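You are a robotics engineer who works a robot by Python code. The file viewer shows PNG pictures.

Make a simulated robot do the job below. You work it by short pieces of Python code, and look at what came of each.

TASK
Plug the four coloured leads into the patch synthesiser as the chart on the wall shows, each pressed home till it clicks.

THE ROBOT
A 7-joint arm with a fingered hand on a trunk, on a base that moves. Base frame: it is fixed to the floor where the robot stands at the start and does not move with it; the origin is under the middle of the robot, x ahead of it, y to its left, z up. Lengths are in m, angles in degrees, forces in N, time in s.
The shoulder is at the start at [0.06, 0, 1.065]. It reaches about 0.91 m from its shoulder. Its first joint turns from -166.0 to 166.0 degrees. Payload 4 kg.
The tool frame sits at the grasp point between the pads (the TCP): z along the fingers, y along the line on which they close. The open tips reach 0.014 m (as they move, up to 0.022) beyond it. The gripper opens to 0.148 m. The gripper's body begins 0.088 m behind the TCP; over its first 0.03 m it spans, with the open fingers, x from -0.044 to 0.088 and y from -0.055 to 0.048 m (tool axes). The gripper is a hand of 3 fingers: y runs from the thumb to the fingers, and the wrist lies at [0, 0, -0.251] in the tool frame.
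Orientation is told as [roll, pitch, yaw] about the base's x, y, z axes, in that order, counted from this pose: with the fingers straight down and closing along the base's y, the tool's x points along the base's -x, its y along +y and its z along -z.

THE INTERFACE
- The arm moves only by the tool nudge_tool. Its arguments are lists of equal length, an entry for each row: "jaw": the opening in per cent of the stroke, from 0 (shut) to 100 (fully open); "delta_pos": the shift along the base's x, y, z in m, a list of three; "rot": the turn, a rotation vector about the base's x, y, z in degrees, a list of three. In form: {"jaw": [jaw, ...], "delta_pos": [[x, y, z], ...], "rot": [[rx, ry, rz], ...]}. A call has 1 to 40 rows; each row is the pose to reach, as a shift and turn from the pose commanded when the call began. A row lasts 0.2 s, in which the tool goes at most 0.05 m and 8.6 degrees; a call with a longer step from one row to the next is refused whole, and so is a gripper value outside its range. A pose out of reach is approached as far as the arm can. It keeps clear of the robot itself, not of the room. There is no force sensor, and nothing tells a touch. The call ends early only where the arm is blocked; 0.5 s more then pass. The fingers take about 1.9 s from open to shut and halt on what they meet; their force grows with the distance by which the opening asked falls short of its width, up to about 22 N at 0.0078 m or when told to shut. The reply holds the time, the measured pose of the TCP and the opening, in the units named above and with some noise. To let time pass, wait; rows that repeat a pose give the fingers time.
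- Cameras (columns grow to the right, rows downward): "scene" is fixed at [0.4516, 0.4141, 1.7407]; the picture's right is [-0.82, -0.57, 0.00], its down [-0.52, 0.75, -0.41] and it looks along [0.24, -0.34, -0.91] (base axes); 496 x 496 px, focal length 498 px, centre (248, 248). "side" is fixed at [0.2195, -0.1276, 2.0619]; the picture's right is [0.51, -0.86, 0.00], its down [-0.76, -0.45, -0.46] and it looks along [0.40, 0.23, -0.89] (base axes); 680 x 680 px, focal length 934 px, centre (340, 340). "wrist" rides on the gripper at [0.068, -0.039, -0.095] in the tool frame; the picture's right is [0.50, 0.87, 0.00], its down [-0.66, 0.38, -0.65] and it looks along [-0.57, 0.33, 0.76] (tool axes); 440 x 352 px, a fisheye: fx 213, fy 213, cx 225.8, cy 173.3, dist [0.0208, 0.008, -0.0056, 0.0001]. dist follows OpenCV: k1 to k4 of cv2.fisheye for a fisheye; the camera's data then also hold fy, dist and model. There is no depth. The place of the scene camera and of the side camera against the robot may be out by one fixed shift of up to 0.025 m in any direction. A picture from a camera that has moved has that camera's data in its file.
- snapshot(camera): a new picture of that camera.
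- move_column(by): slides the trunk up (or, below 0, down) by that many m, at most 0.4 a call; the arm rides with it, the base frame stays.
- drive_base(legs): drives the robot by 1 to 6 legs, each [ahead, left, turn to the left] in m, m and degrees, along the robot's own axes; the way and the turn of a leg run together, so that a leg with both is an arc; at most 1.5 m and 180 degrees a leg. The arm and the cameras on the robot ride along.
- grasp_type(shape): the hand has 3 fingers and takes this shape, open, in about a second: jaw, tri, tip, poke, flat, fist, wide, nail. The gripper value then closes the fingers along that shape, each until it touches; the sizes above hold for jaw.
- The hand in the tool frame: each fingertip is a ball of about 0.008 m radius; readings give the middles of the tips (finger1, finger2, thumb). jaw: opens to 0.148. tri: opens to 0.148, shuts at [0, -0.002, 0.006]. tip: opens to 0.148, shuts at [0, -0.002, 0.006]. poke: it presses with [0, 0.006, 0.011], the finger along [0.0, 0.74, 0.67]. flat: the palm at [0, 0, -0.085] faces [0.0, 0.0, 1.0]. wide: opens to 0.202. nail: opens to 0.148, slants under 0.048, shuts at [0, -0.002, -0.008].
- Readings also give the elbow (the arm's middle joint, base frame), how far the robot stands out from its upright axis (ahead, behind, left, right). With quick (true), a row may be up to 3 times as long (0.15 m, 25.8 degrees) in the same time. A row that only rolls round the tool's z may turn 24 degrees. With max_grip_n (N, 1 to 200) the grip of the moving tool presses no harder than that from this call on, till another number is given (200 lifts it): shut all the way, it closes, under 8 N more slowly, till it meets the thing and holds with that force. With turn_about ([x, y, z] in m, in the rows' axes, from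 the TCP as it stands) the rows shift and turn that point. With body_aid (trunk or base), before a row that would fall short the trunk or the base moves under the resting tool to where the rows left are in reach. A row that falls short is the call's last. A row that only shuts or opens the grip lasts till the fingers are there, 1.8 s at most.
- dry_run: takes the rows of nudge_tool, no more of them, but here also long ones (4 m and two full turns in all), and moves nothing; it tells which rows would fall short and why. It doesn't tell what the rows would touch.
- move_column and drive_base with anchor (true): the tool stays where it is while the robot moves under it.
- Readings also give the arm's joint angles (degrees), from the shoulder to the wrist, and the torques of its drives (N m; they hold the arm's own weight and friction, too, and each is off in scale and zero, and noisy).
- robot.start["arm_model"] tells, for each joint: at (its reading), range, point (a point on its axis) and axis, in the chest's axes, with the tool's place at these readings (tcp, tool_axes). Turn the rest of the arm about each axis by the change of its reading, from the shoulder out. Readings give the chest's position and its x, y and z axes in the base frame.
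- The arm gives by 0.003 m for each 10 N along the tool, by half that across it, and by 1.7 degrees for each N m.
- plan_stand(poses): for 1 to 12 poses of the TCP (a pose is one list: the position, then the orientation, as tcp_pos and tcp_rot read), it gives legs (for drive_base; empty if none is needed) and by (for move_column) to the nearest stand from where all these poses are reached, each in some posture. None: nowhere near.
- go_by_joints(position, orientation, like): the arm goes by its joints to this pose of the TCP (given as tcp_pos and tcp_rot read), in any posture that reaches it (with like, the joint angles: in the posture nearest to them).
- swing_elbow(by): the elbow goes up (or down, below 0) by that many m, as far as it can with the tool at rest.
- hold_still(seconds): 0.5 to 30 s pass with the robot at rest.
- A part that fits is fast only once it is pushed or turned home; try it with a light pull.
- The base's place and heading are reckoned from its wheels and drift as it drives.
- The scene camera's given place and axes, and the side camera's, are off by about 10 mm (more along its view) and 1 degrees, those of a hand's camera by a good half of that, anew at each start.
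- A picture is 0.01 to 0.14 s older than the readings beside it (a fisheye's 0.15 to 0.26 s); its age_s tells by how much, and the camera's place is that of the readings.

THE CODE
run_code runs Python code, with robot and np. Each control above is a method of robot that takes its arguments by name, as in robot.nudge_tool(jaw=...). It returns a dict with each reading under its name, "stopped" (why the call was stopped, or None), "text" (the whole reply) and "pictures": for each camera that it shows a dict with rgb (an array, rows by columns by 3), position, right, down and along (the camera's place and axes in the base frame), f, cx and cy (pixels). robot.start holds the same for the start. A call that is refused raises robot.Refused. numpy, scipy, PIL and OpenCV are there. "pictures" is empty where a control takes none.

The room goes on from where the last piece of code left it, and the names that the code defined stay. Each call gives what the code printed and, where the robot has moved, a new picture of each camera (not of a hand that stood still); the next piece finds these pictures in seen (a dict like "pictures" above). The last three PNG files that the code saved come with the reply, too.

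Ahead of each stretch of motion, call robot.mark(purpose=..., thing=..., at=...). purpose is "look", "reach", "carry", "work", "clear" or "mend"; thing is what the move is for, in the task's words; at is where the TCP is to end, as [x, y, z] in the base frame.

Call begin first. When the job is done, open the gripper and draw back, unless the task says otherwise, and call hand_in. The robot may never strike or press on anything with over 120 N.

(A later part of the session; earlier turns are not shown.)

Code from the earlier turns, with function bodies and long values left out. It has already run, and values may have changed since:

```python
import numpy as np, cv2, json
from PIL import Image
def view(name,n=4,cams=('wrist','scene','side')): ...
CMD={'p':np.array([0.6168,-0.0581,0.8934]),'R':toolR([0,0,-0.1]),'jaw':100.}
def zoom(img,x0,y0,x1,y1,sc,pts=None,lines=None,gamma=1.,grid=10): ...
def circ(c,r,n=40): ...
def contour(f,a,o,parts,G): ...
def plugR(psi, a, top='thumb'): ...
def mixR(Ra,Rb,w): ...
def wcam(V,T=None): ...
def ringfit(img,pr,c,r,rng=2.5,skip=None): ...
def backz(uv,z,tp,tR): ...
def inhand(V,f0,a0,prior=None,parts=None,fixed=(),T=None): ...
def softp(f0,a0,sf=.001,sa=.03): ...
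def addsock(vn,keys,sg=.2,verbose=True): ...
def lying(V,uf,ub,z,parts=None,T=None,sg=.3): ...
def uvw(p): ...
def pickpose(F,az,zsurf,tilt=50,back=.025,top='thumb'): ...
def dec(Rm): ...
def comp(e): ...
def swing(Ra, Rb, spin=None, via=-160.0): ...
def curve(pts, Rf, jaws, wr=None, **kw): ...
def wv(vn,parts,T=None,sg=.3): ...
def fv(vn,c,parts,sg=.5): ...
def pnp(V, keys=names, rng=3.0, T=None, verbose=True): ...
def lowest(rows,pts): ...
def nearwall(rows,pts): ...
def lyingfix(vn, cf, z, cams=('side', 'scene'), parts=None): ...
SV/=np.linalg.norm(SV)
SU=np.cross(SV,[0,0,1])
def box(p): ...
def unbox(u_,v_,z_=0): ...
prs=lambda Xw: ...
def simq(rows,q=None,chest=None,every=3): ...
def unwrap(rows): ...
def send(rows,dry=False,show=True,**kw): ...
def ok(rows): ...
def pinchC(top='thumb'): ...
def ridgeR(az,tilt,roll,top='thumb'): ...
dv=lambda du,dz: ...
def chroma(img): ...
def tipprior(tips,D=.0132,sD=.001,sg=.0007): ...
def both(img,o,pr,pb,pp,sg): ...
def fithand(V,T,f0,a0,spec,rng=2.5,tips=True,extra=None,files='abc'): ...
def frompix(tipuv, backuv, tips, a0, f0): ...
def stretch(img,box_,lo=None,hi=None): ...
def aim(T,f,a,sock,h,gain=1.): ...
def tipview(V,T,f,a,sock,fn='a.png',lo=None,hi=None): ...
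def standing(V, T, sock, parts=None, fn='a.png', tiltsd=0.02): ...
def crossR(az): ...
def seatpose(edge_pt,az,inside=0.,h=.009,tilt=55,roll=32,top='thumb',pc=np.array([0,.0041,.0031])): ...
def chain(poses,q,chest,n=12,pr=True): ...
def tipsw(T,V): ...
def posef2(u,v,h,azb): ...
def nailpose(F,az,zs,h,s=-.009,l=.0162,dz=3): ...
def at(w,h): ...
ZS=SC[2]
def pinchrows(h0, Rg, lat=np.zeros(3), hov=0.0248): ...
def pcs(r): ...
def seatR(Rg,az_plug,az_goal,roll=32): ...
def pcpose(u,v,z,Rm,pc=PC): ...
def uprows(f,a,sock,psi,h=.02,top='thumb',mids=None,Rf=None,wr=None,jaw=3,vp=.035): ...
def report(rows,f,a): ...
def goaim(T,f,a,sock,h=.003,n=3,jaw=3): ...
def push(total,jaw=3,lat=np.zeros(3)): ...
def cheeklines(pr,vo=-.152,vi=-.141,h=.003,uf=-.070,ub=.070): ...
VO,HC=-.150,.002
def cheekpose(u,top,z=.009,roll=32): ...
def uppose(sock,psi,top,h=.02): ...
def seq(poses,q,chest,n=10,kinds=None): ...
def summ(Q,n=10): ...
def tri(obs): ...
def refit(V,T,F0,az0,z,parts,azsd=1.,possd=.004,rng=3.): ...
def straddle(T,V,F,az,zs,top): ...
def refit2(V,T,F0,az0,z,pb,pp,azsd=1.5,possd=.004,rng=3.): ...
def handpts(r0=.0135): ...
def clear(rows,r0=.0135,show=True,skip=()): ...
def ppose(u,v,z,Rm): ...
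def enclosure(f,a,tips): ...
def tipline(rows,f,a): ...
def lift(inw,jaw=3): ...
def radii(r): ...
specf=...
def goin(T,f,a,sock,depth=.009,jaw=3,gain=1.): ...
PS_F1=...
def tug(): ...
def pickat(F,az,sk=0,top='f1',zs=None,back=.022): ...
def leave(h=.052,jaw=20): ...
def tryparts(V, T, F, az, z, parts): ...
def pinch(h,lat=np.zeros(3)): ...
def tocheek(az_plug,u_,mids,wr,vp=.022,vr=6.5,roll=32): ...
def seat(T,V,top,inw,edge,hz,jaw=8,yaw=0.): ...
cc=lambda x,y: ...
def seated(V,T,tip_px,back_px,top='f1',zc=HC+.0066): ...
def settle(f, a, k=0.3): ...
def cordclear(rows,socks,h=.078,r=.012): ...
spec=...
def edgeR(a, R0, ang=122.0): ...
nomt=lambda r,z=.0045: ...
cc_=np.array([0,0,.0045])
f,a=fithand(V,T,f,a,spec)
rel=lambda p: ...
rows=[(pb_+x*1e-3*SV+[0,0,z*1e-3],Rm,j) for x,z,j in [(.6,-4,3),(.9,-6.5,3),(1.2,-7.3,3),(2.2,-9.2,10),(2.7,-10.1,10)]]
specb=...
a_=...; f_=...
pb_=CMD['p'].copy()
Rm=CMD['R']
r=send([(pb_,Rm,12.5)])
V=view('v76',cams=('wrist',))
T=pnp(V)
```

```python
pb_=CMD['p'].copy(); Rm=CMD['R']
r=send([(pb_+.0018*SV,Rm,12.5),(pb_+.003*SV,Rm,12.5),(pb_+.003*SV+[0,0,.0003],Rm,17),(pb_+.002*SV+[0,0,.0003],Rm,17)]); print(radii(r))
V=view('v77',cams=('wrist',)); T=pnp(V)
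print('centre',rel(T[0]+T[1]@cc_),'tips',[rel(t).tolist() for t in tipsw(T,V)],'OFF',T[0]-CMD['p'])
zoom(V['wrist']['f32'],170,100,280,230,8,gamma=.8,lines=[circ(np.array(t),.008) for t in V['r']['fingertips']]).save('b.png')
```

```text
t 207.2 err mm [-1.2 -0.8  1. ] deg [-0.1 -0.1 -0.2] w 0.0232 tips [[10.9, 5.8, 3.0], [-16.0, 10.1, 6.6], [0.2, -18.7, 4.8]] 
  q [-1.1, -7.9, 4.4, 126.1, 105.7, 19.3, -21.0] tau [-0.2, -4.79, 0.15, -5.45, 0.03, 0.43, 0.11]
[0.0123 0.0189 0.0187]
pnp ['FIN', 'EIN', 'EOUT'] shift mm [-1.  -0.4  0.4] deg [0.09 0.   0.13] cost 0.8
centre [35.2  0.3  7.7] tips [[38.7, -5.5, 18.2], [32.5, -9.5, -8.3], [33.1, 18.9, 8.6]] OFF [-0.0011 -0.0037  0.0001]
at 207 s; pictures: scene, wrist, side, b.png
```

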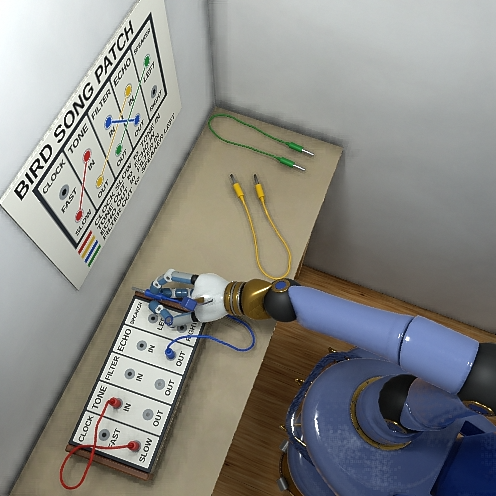

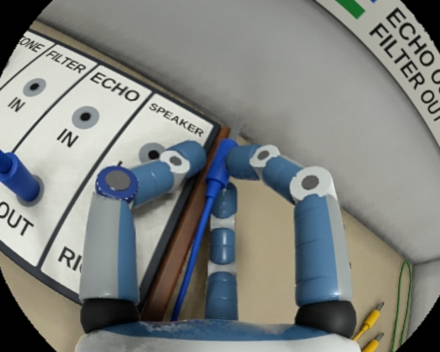

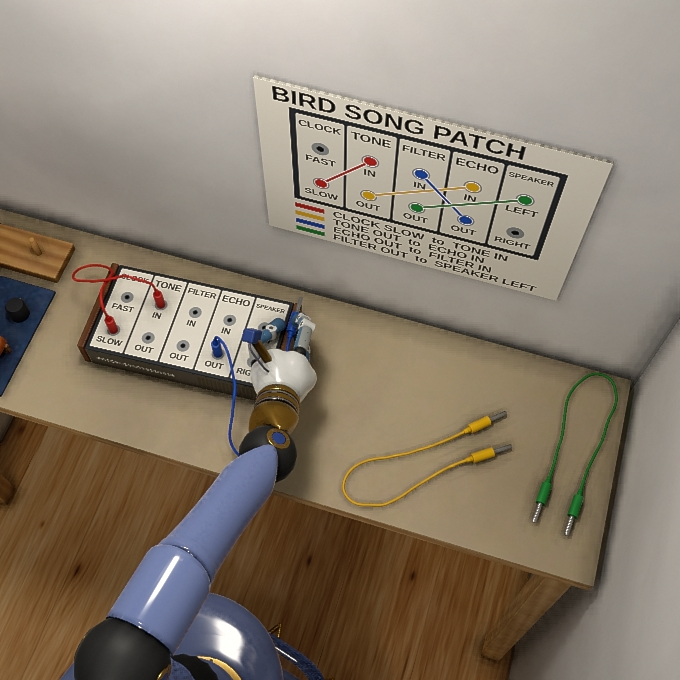

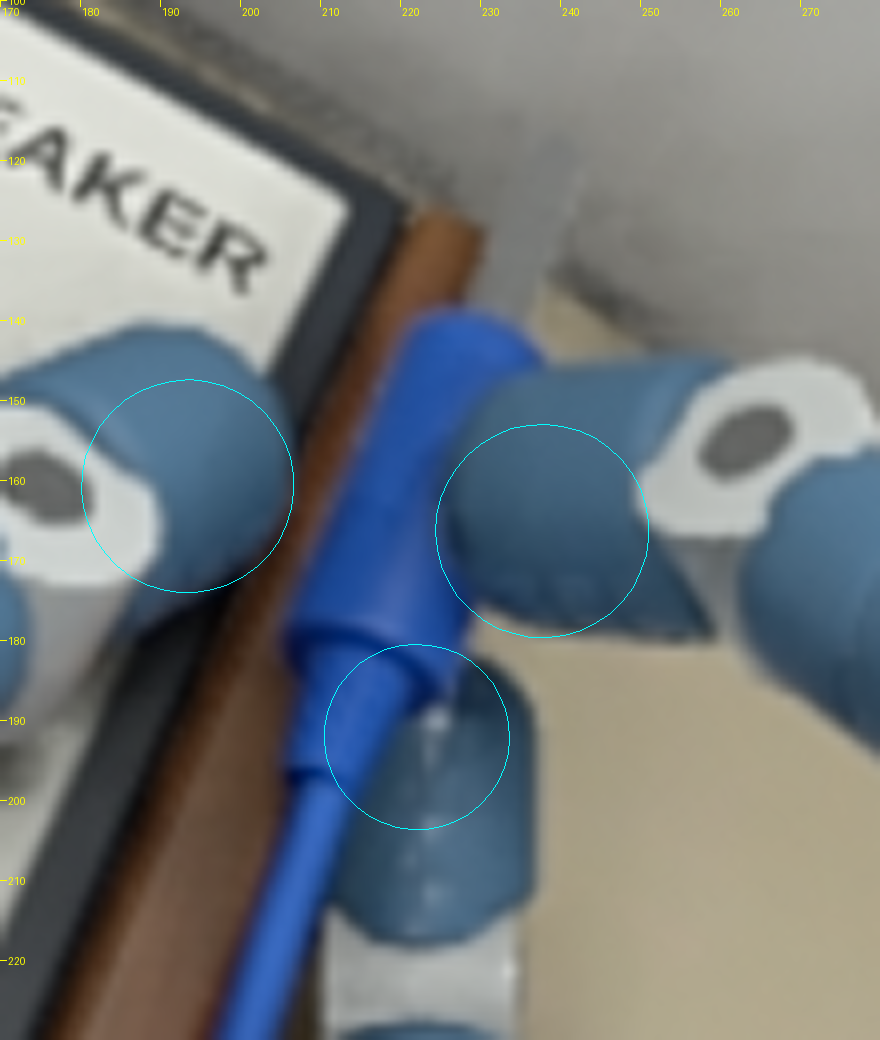

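```python
pb_=CMD['p'].copy(); Rm=CMD['R']
r=send([(pb_-.001*SV+[0,0,.0003],Rm,11),(pb_-.0015*SV+[0,0,.0006],Rm,6),(pb_-.0015*SV+[0,0,.0006],Rm,3)],max_grip_n=12); print(radii(r))
V=view('v78',cams=('wrist',)); T=pnp(V)
print('centre',rel(T[0]+T[1]@cc_),'tips',[rel(t).tolist() for t in tipsw(T,V)],'OFF',T[0]-CMD['p'])
zoom(V['wrist']['f32'],170,100,280,230,8,gamma=.8,lines=[circ(np.array(t),.008) for t in V['r']['fingertips']]).save('b.png')
if radii(r).min()>.0095:
    r=send(lift(SV)); print(radii(r))
    V=view('v79'); T=pnp(V)
    zoom(V['wrist']['f32'],170,100,280,230,8,gamma=.8,lines=[circ(np.array(t),.008) for t in V['r']['fingertips']]).save('c.png')
```

```text
t 208.4 err mm [ 0.1 -1.3 -0.8] deg [-0.2 -0.  -0.1] w 0.0188 tips [[11.0, 6.8, 4.4], [-10.4, 6.1, 3.8], [0.3, -13.9, 3.6]] 
  q [-1.0, -7.8, 4.2, 125.9, 105.1, 19.5, -20.5] tau [-0.14, -6.42, 0.2, -6.45, 0.22, 0.43, 0.1]
[0.0129 0.0121 0.0139]
pnp ['FIN', 'EIN', 'LEFT', 'EOUT'] shift mm [ 0.1 -3.2 -0.8] deg [0.02 0.02 0.04] cost 3.0
centre [35.9 -2.4  7.8] tips [[40.8, -9.0, 17.7], [32.1, -8.6, -1.9], [33.3, 11.3, 9.0]] OFF [-0.0001 -0.0047 -0.0005]
t 209.5 err mm [-0.6 -1.8 -2.6] deg [-0.2 -0.  -0.1] w 0.0187 tips [[10.9, 5.9, 4.1], [-10.4, 6.1, 3.8], [0.2, -15.2, 3.7]] 
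  q [-1.2, -8.7, 3.4, 123.7, 95.5, 19.5, -10.9] tau [0.02, -6.47, -0.26, -7.06, 0.38, 0.17, 0.06]
[0.0124 0.0121 0.0152]
pnp ['FIN', 'EIN', 'LEFT', 'EOUT'] shift mm [ 0.5 -1.4 -1.9] deg [0.   0.01 0.05] cost 4.3
at 210 s; pictures: scene, wrist, side, b.png, c.png
```

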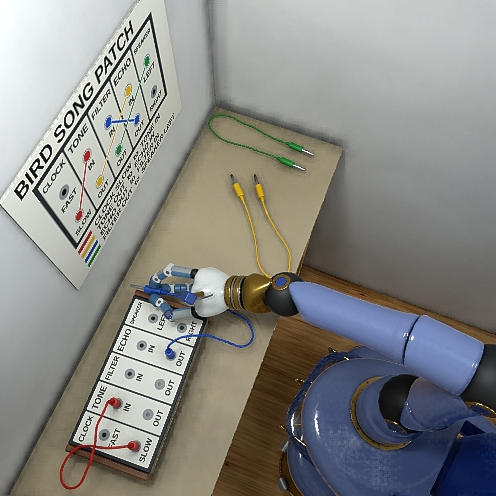

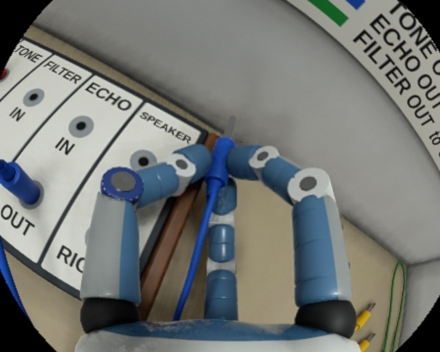

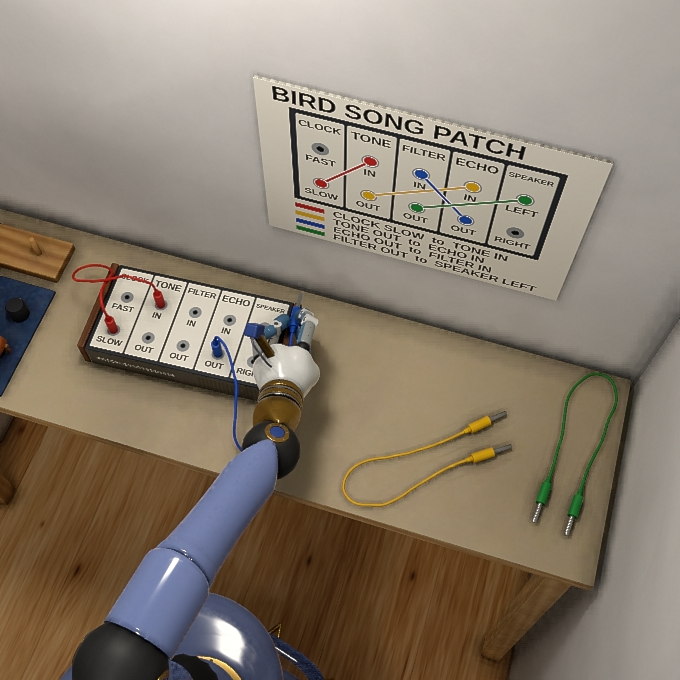

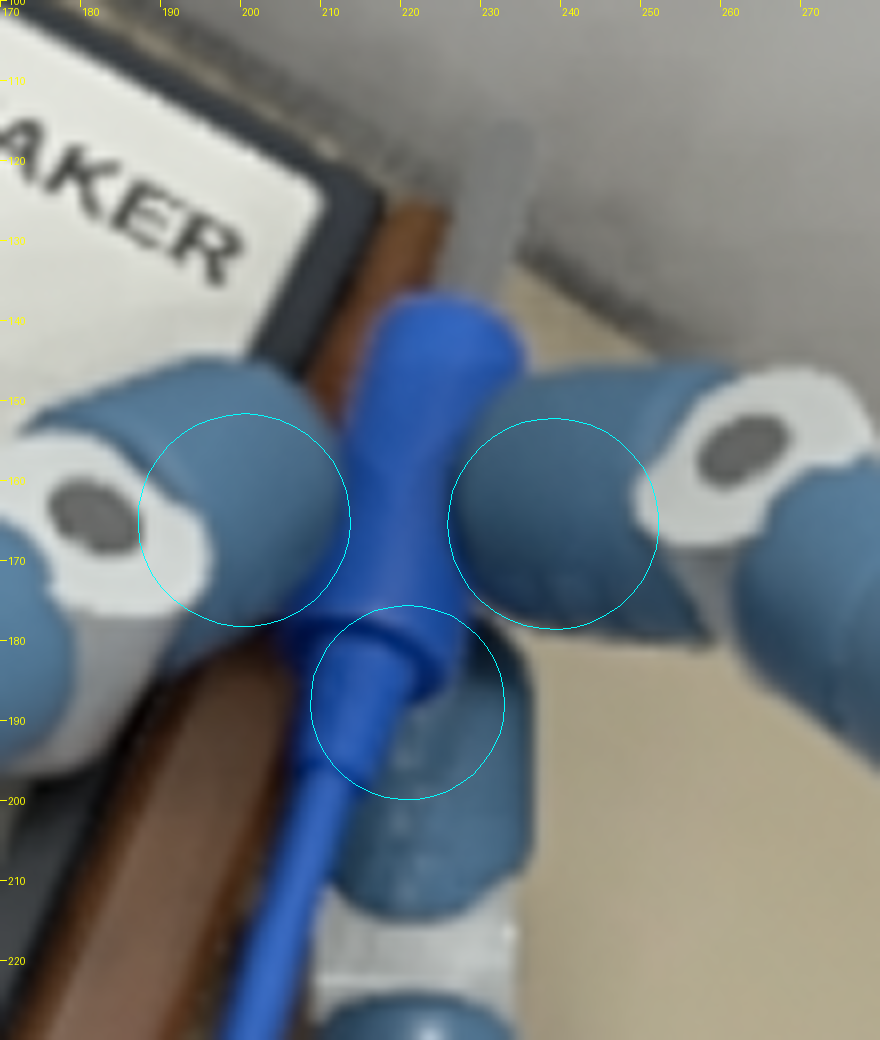

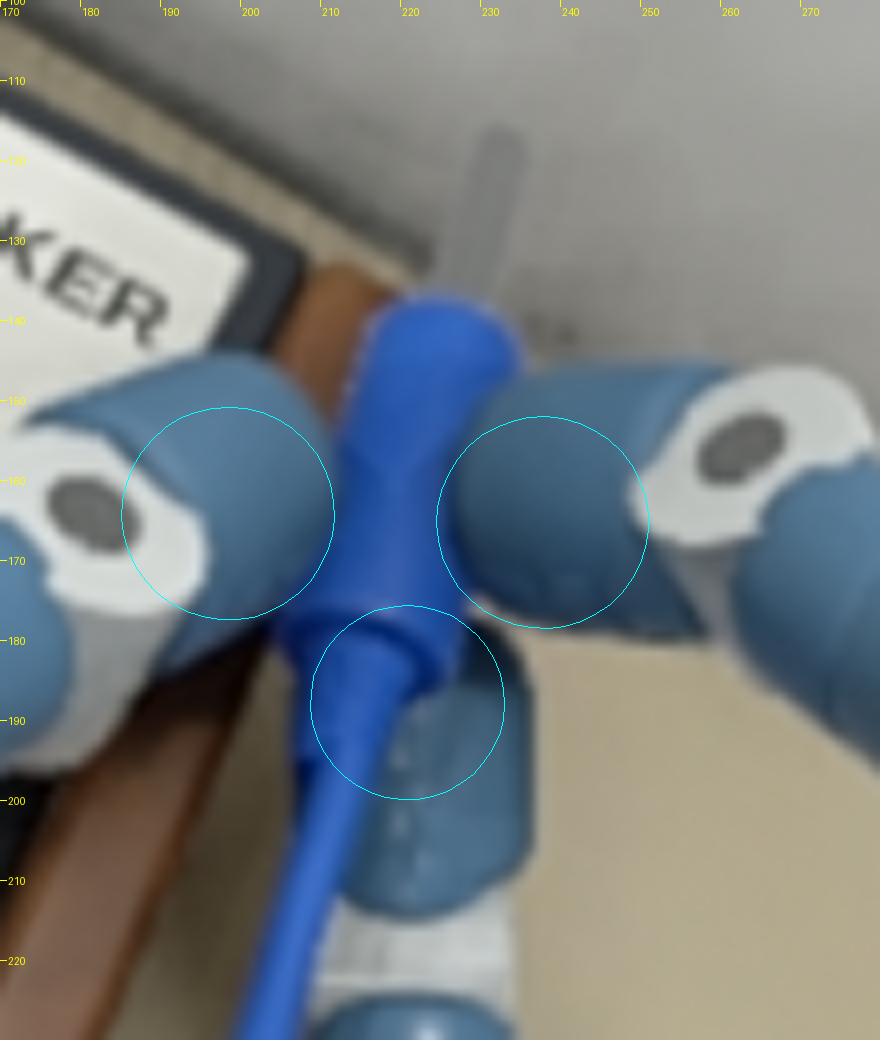

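```python
f,a=frompix(np.array([232.5,118.5]),np.array([215.5,180.]),V['r']['fingertips'],a,f)
f,a=fithand(V,T,f,a,spec); enclosure(f,a,V['r']['fingertips'])
OFF=np.array([.0005,-.003,-.001])
fs,as_=settle(f,a,.15)
mids=[unbox(.038,-.145,.062),unbox(.035,-.085,.098)]
rows,Ri=uprows(fs,as_,'FIN',170,h=.016,top='f1',mids=mids,Rf=lambda Ri:swing(CMD['R'],Ri,spin=160,via=-160),wr=[.15,.62,.97,1])
tipline(rows,fs,as_); clear(rows); cordclear(rows,['EOUT','TIN']); simq(rows); print(ok(rows))
```

```text
f [ 0.0077 -0.0008  0.0272] a [0.2943 0.0397 0.9549] theta 17.3 tip [0.0163 0.0004 0.0554] cost 21.4 tip dist [0.0125 0.0131 0.0134] axial [-0.0209 -0.0274 -0.0252]
gaps between the tips, round the barrel [127. 128. 105.]
1:[90, -146, 24] 3:[91, -140, 36] 5:[92, -133, 45] 7:[91, -125, 49] 9:[88, -116, 51] 11:[84, -107, 53] 13:[78, -97, 53] 15:[72, -87, 52] 17:[65, -77, 50] 19:[58, -65, 47] 21:[51, -45, 44] 23:[44, -23, 42] 25:[37, -5, 40] 27:[31, 2, 38] 29:[29, 0, 16]
1:synth/f20 12 | 2:synth/f20 18 | 3:synth/f20 27 | 4:synth/f20 35 | 5:EOUT/th2 42 | 6:EOUT/th2 42 | 7:EOUT/th2 42 | 8:EOUT/th2 43 | 9:EOUT/th2 44 | 10:EOUT/th2 46 | 11:EOUT/th2 48 | 12:EOUT/th2 50 | 13:EOUT/th1 53 | 14:EOUT/th1 55 | 15:EOUT/th1 56 | 16:EOUT/th1 57 | 17:EOUT/th1 58 | 18:EOUT/th1 58 | 19:EOUT/th1 57 | 20:EOUT/th1 56 | 21:EOUT/th1 55 | 22:EOUT/th1 55 | 23:EOUT/th1 56 | 24:EOUT/th1 59 | 25:TIN/f10 57 | 26:TIN/f10 55 | 27:TIN/f10 54 | 28:TIN/f10 47 | 29:TIN/f10 40
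1:EOUT/th2 37 | 2:EOUT/th2 36 | 3:EOUT/th2 34 | 4:EOUT/th2 33 | 5:EOUT/th2 32 | 6:EOUT/th2 31 | 7:EOUT/th2 30 | 8:EOUT/th2 30 | 9:EOUT/th2 30 | 10:EOUT/th2 30 | 11:EOUT/th2 30 | 12:EOUT/th2 30 | 13:EOUT/th2 31 | 14:EOUT/th2 32 | 15:EOUT/th1 33 | 16:EOUT/th1 33 | 17:EOUT/th1 33 | 18:EOUT/th1 33 | 19:EOUT/th1 31 | 20:EOUT/th1 28 | 21:EOUT/th1 25 | 22:EOUT/th1 24 | 23:EOUT/th1 25 | 24:EOUT/th1 28 | 25:TIN/f11 28 | 26:TIN/f10 26 | 27:TIN/f10 26 | 28:TIN/f10 25 | 29:TIN/f21 21
1 [ -1.  -9.   4. 123.  91.  19.  -8.] 0.0
4 [  6.  -9.  13. 114.  53.  20.  14.] 0.0
7 [ 11.  -8.  20. 107.  28.  27.  20.] 0.0
10 [11. -6. 23. 99. 13. 37. 16.] 0.0
13 [ 9. -2. 26. 90.  3. 47.  6.] 0.0
16 [ 6.  2. 29. 82. -5. 57. -6.] 0.0
19 [  2.   8.  32.  73. -11.  68. -20.] 0.0
22 [ -4.  15.  35.  63. -19.  80. -33.] 0.0
25 [-12.  23.  38.  50. -25.  92. -48.] 0.0
28 [-16.  30.  39.  41. -28. 100. -66.] 0.0
29 [-15.  29.  40.  45. -27.  98. -67.] 0.0
every row is in reach
True
at 210 s; pictures: scene, wrist, side, a.png
```

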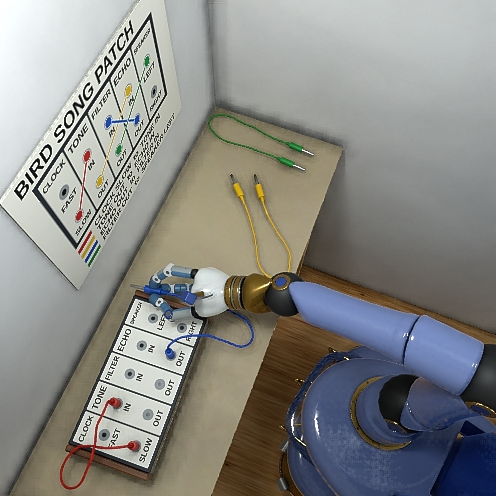

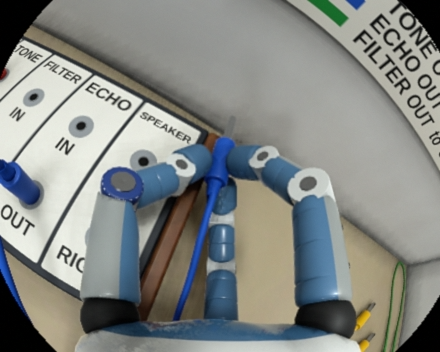

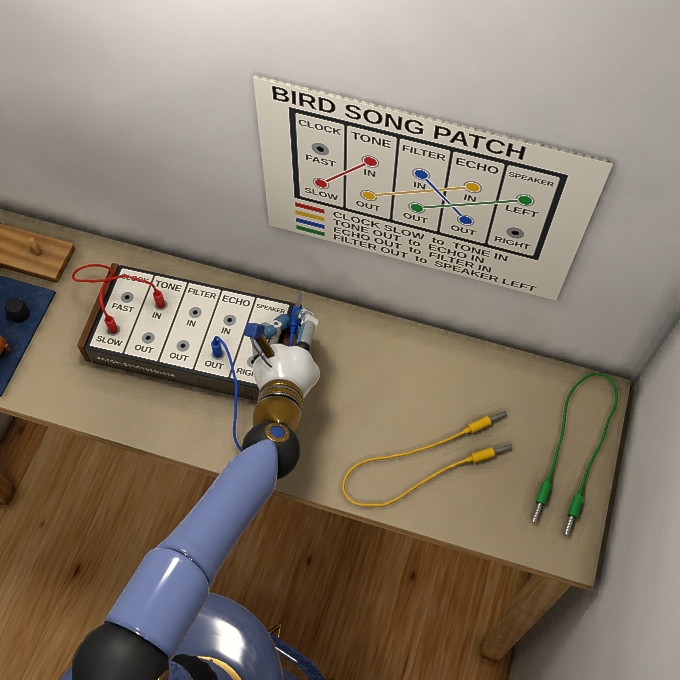

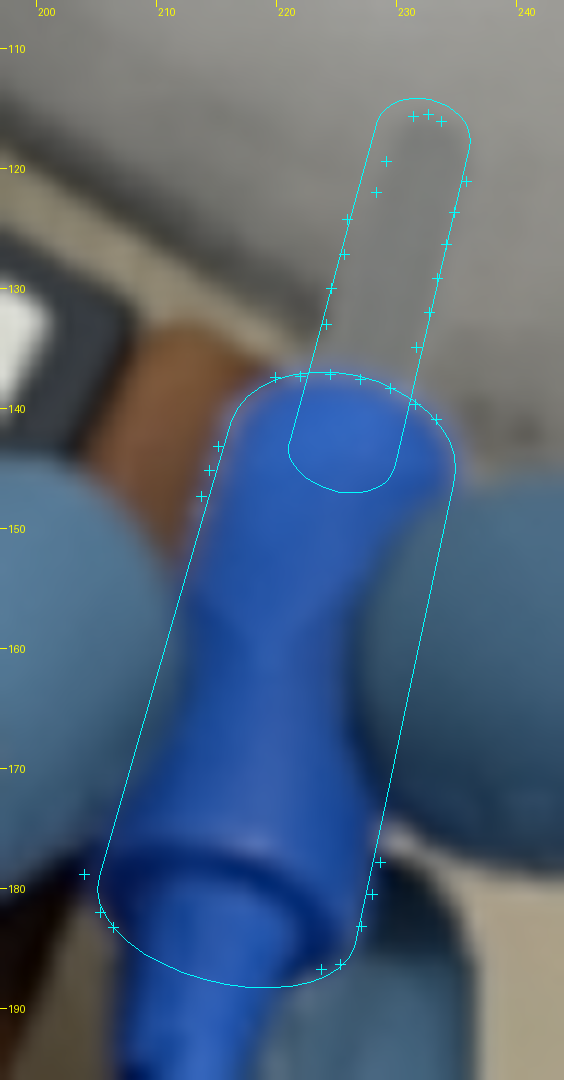

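```python
robot.mark(purpose='carry',thing='blue lead',at=[float(v) for v in rows[-1][0]])
r=send(rows); print(radii(r))
V=view('v80'); T=pnp(V); print(T[0]-CMD['p'])
zoom(V['wrist']['f32'],170,90,280,220,8,gamma=.8).save('c.png')
Image.fromarray(V['scene']['f32'].clip(0,255).astype(np.uint8)).crop((40,240,280,496)).resize((960,1024),Image.BICUBIC).save('b.png')
f,a=fithand(V,T,f,a,specf)
```

```text
t 215.8 err mm [-0.3 -2.2 -3.1] deg [ 0.  -0.   0.1] w 0.0173 tips [[10.1, 5.4, 4.0], [-10.0, 5.2, 3.9], [0.6, -15.3, 4.8]] 
  q [-15.2, 27.5, 36.9, 46.7, -24.8, 97.1, -68.3] tau [0.15, -13.92, 1.85, -5.51, -0.13, -0.25, 0.01]
[0.0115 0.0113 0.0153]
pnp ['FAST', 'TIN', 'FIN', 'EIN', 'LEFT', 'SLOW', 'TOUT', 'FOUT', 'EOUT'] shift mm [ 0.5 -3.7 -0.3] deg [-0.23 -0.   -0.1 ] cost 3.4
[ 0.0004 -0.0045 -0.002 ]
f [ 0.0052 -0.0002  0.0309] a [ 0.4126 -0.0182  0.9107] theta 24.4 tip [ 0.0174 -0.0007  0.0577] cost 54.7 tip dist [0.0164 0.0055 0.0169] axial [-0.0225 -0.0309 -0.0254]
at 216 s; pictures: scene, wrist, side, c.png, b.png, a.png
```

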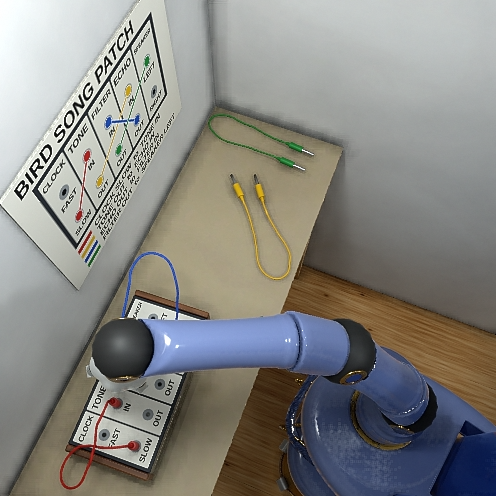

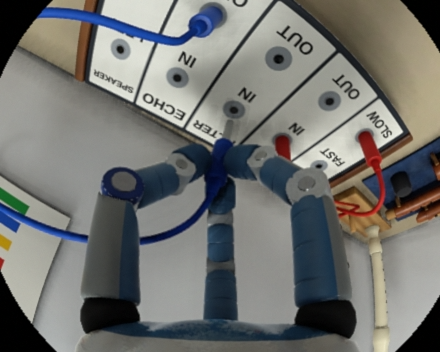

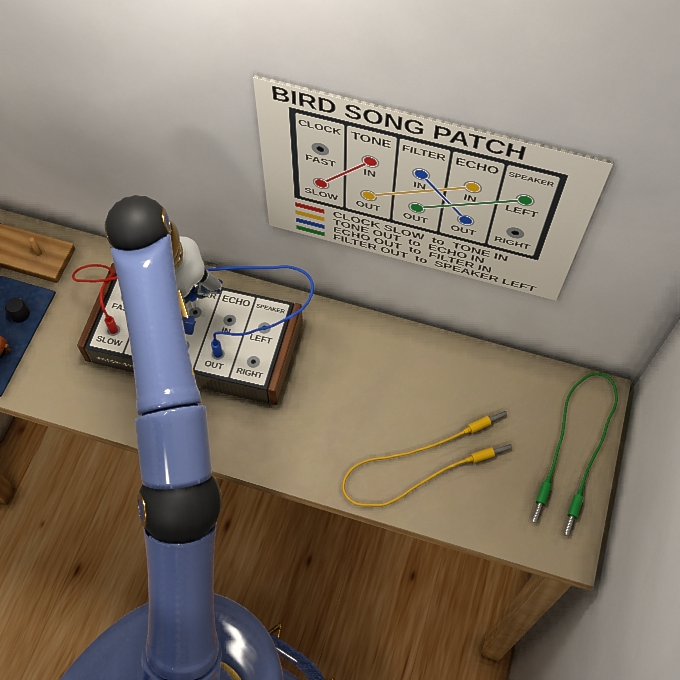

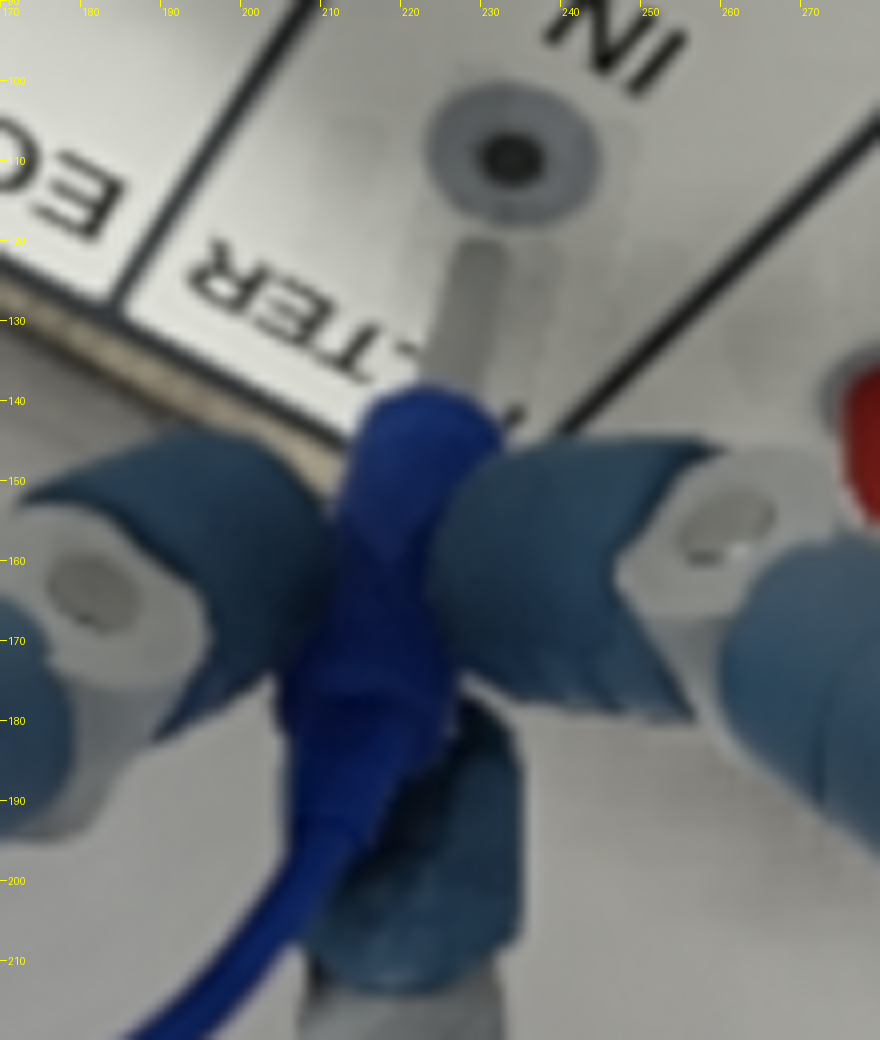

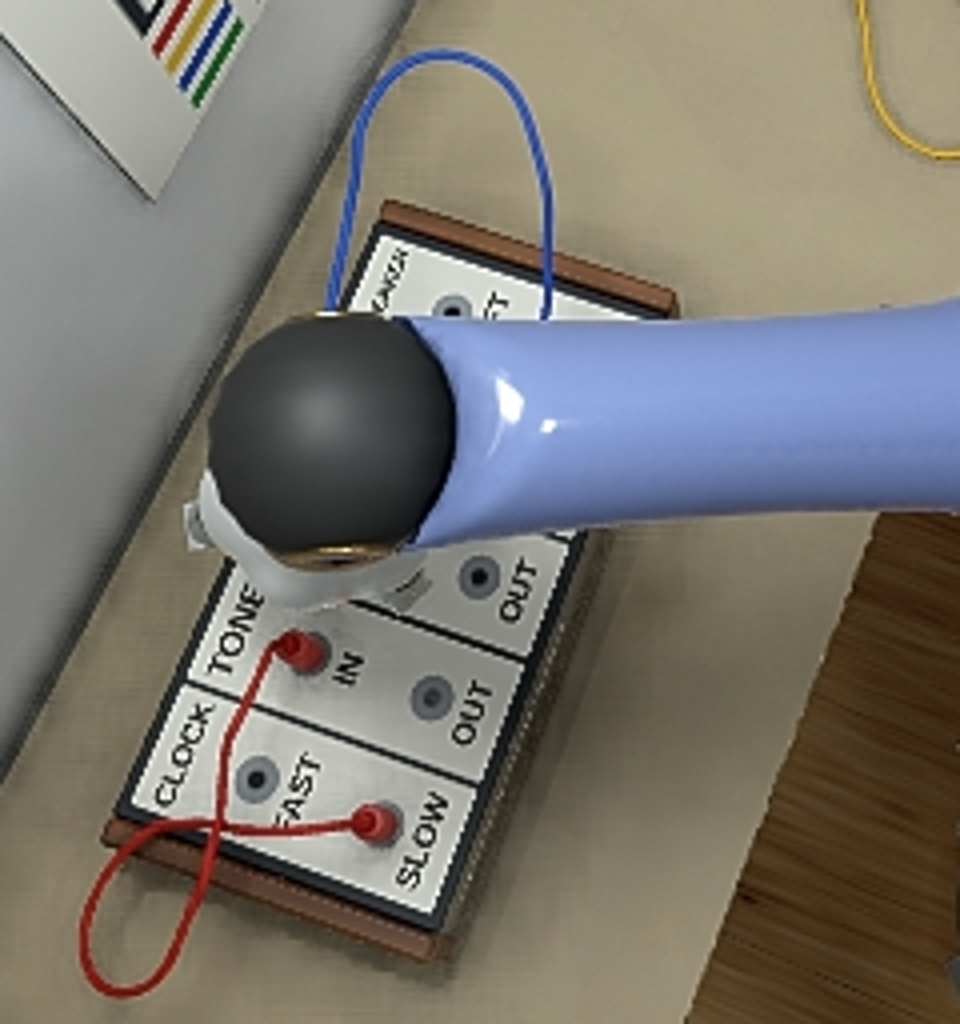

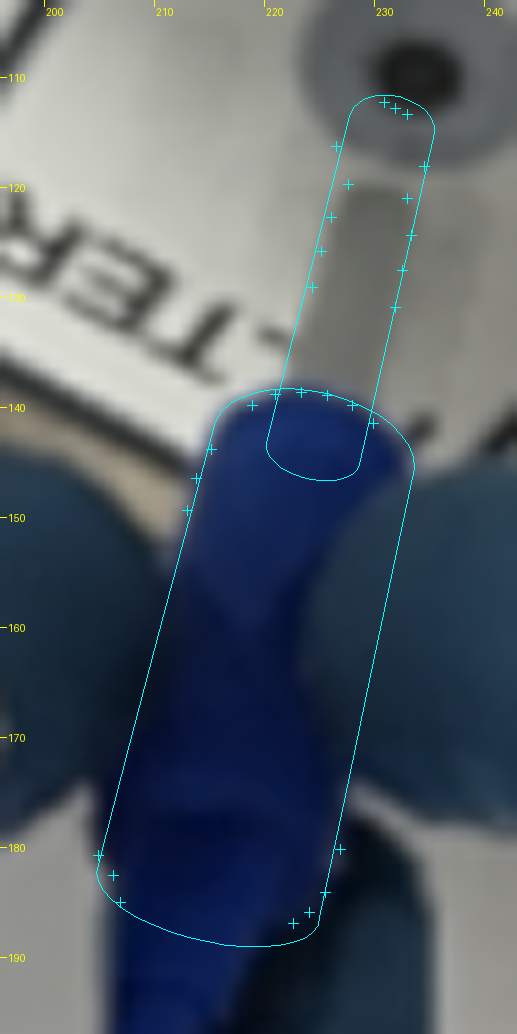

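```python
f,a=frompix(np.array([230,122.]),np.array([215.3,180.]),V['r']['fingertips'],as_,fs); print(f,a)
f,a=fithand(V,T,f,a,specf); enclosure(f,a,V['r']['fingertips'])
tipview(V,T,f,a,'FIN','b.png')
```

```text
[ 0.0051 -0.0006  0.029 ] [0.1957 0.0738 0.9779]
f [ 0.005  -0.0004  0.0287] a [0.2172 0.0651 0.974 ] theta 13.1 tip [0.0114 0.0015 0.0574] cost 10.2 tip dist [0.0126 0.0118 0.0133] axial [-0.0226 -0.0271 -0.0252]
gaps between the tips, round the barrel [106. 132. 121.]
tip vs socket mm [ 2.4 -0.  14.3] axis [ 0.024  0.039 -0.999]
at 216 s; pictures: a.png, b.png
```

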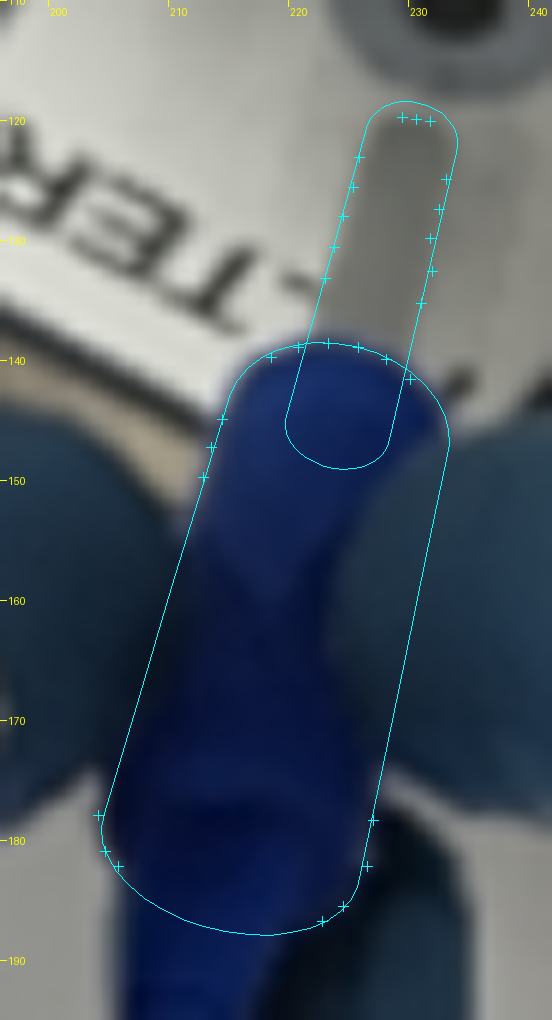

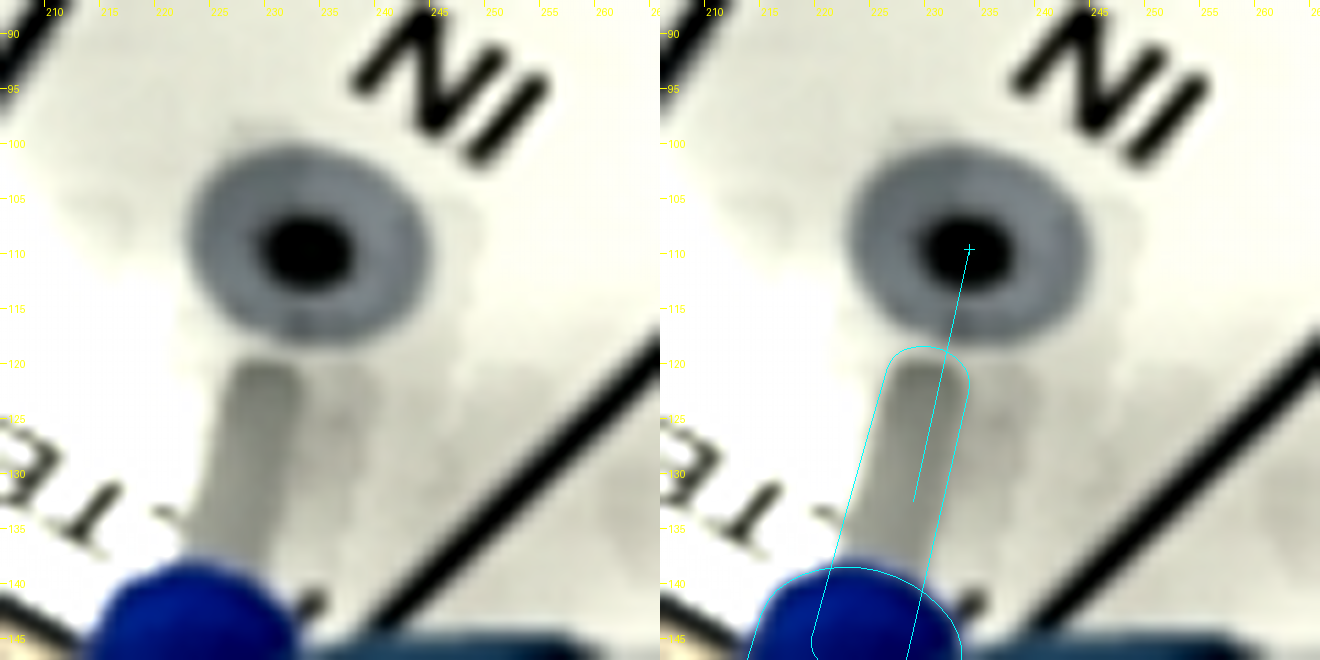

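```python
r=goaim(T,f,a,'FIN',.004,n=2); print(radii(r))
V=view('v81'); T=pnp(V)
f,a=fithand(V,T,f,a,specf)
tipview(V,T,f,a,'FIN','b.png')
```

```text
t 217.1 err mm [-1.3 -3.2 -1.6] deg [-0.1  0.1 -0.1] w 0.0173 tips [[10.1, 5.4, 4.0], [-10.0, 5.2, 3.9], [0.6, -15.3, 4.8]] 
  q [-17.4, 29.5, 36.1, 44.7, -26.6, 99.7, -68.2] tau [0.09, -14.54, 1.65, -5.42, -0.17, -0.24, 0.06]
[0.0115 0.0113 0.0153]
pnp ['FIN', 'EIN', 'LEFT', 'SLOW', 'TOUT', 'FOUT', 'EOUT'] shift mm [ 0.8 -2.3  0.1] deg [-0.05  0.   -0.09] cost 1.3
f [ 0.0052 -0.0004  0.0285] a [0.228  0.06   0.9718] theta 13.6 tip [0.012  0.0014 0.0572] cost 18.1 tip dist [0.0125 0.0117 0.0135] axial [-0.0224 -0.0271 -0.025 ]
tip vs socket mm [-0.6 -0.9  4.7] axis [-0.01  -0.009 -1.   ]
at 217 s; pictures: scene, wrist, side, a.png, b.png
```

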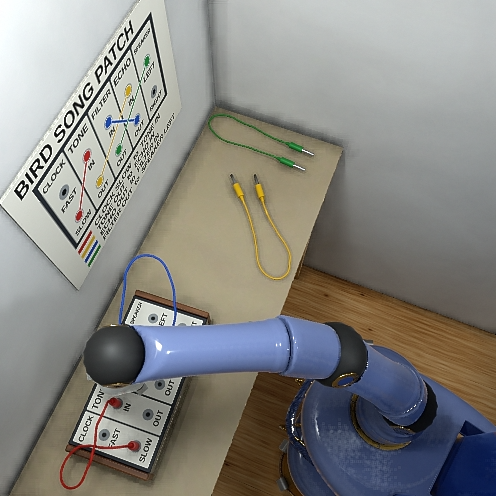

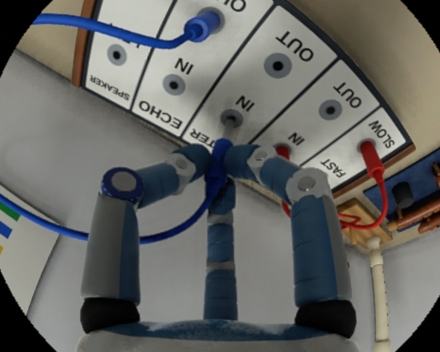

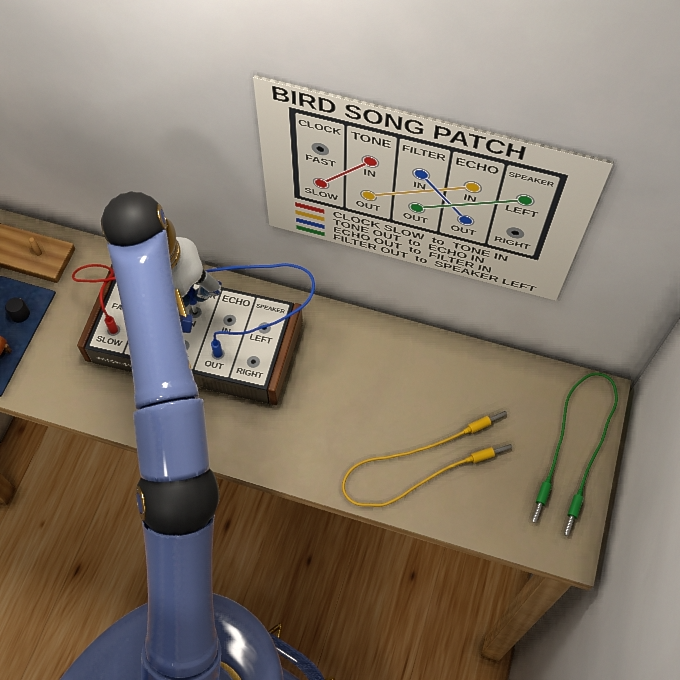

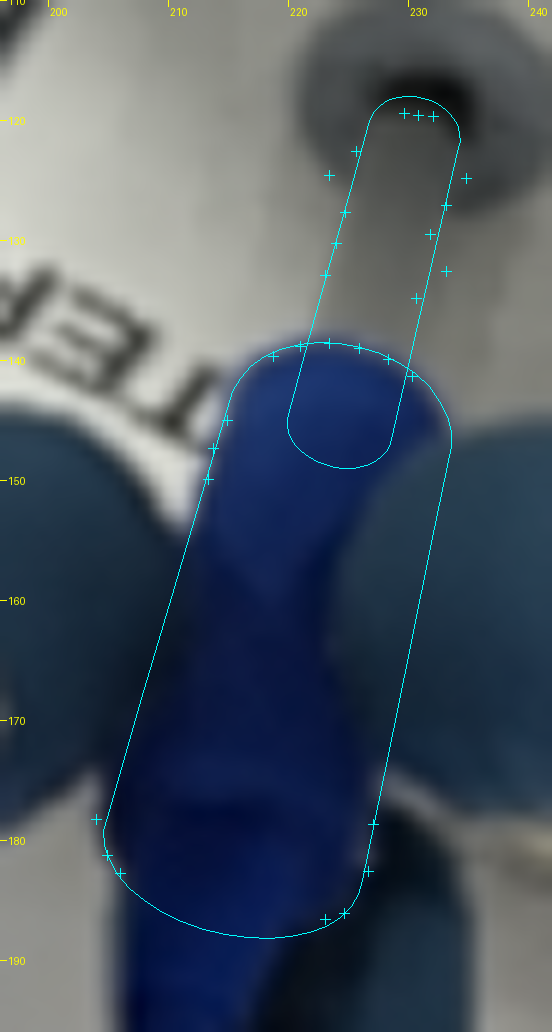

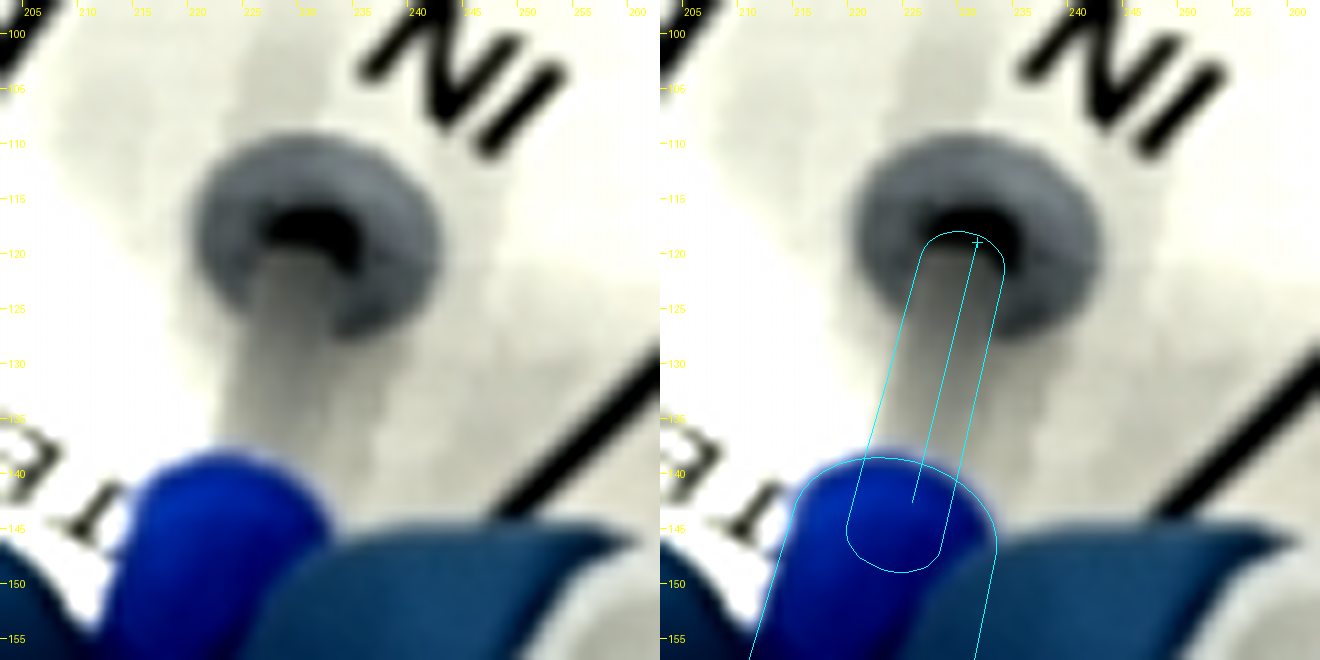

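```python
robot.mark(purpose='work',thing='blue lead',at=[float(v) for v in CMD['p']-[0,0,.036]])
f=(f+np.array([.005,-.0004,.0287]))/2; a=a+np.array([.2172,.0651,.974]); a/=np.linalg.norm(a)
r=goin(T,f,a,'FIN',gain=.8); print(radii(r))
V=view('v82'); T=pnp(V); print(T[0]-CMD['p'])
tipview(V,T,f,a,'FIN','b.png')
```

```text
t 218.2 err mm [-0.8 -1.5 -0.7] deg [-0.1  0.  -0. ] w 0.0172 tips [[10.1, 5.4, 4.0], [-10.8, 4.3, 4.3], [0.6, -15.3, 4.8]] 
  q [-15.7, 27.8, 36.4, 50.2, -25.4, 95.7, -67.2] tau [0.16, -14.32, 1.92, -5.95, -0.12, -0.15, 0.03]
[0.0115 0.0116 0.0153]
pnp ['FIN', 'EIN', 'LEFT', 'SLOW', 'TOUT', 'FOUT', 'EOUT'] shift mm [ 0.5 -1.8  1.4] deg [-0.04  0.02 -0.24] cost 3.5
[ 0.0008 -0.0043  0.0007]
tip vs socket mm [ 0.5  0.7 -6.8] axis [ 0.001 -0.002 -1.   ]
at 218 s; pictures: scene, wrist, side, b.png
```

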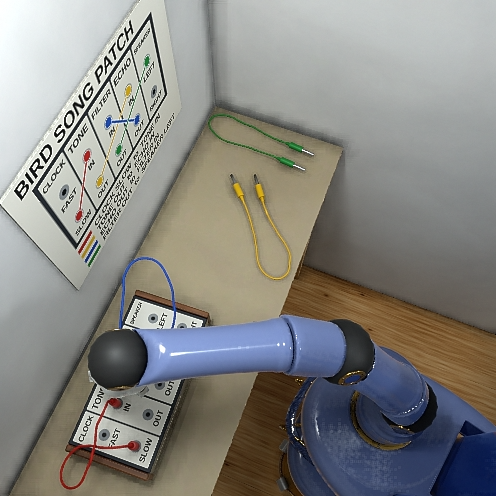

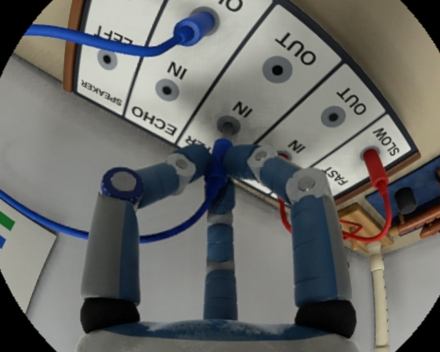

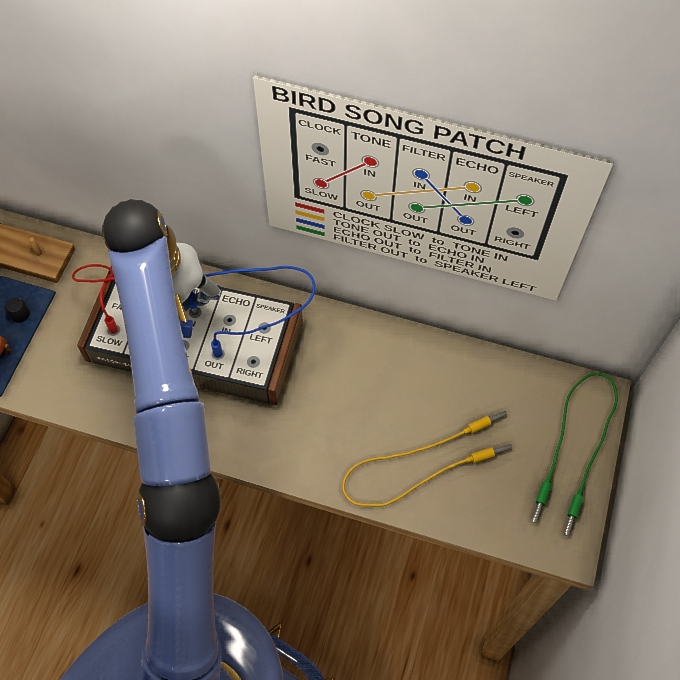

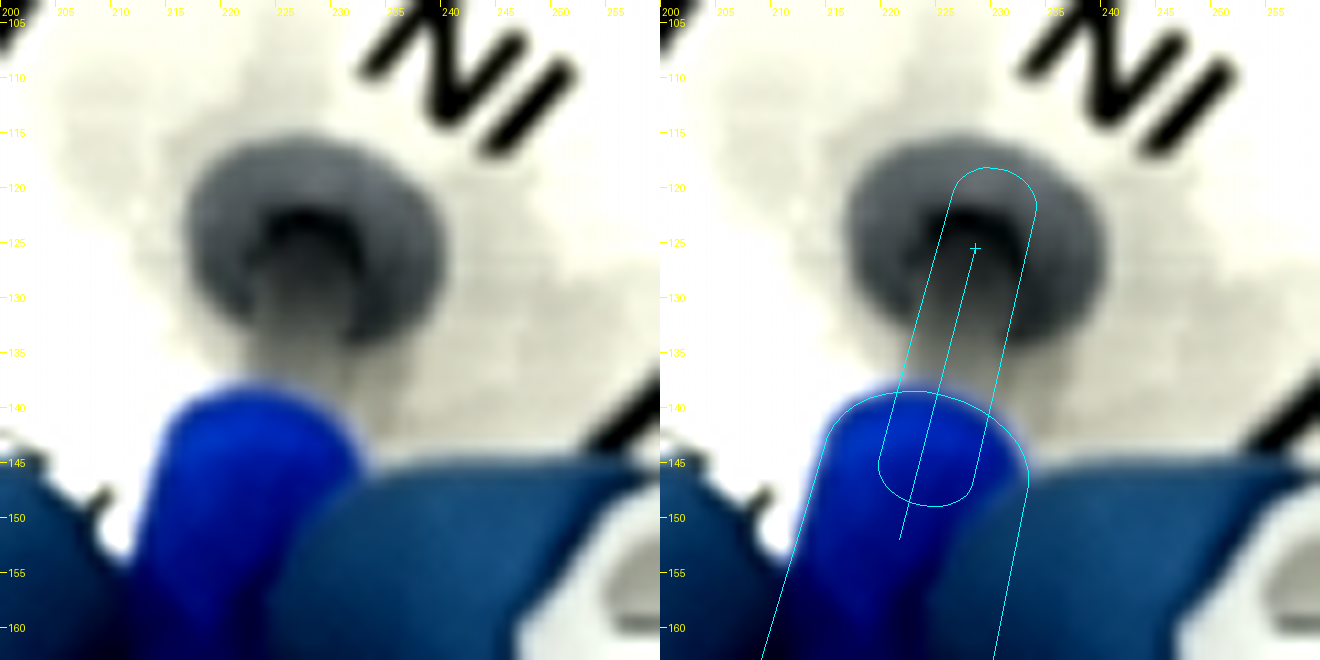

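```python
clear([(CMD['p']-[0,0,.024],CMD['R'],3)])
r=push(.031,lat=-.0003*SU-.0004*SV); print(radii(r))
V=view('v83'); T=pnp(V); print(T[0]-CMD['p'])
standing(V,T,'FIN',parts=PS_F1)
```

```text
1:synth/f10 12
t 220.2 err mm [-1.4 -2.7  6. ] deg [ 0.  -0.5 -0. ] w 0.0189 tips [[8.5, 4.9, 2.0], [-10.1, 5.1, 3.3], [0.5, -14.8, 3.8]] 
  q [-13.1, 25.5, 36.5, 58.8, -23.9, 89.3, -66.0] tau [-0.7, -5.34, 1.19, 0.72, 1.13, 1.46, 0.07]
[0.0098 0.0113 0.0148]
pnp ['FIN', 'EIN', 'LEFT', 'SLOW', 'TOUT', 'FOUT', 'EOUT'] shift mm [ 0.5 -1.4  0.4] deg [-0.09 -0.04 -0.11] cost 1.7
[ 0.     -0.0045  0.0061]
FIN barrel front over panel mm -0.4 side [0.1 0. ] axis [ 0.004 -0.027 -1.   ] cost 9.3
at 220 s; pictures: scene, wrist, side, a.png
```

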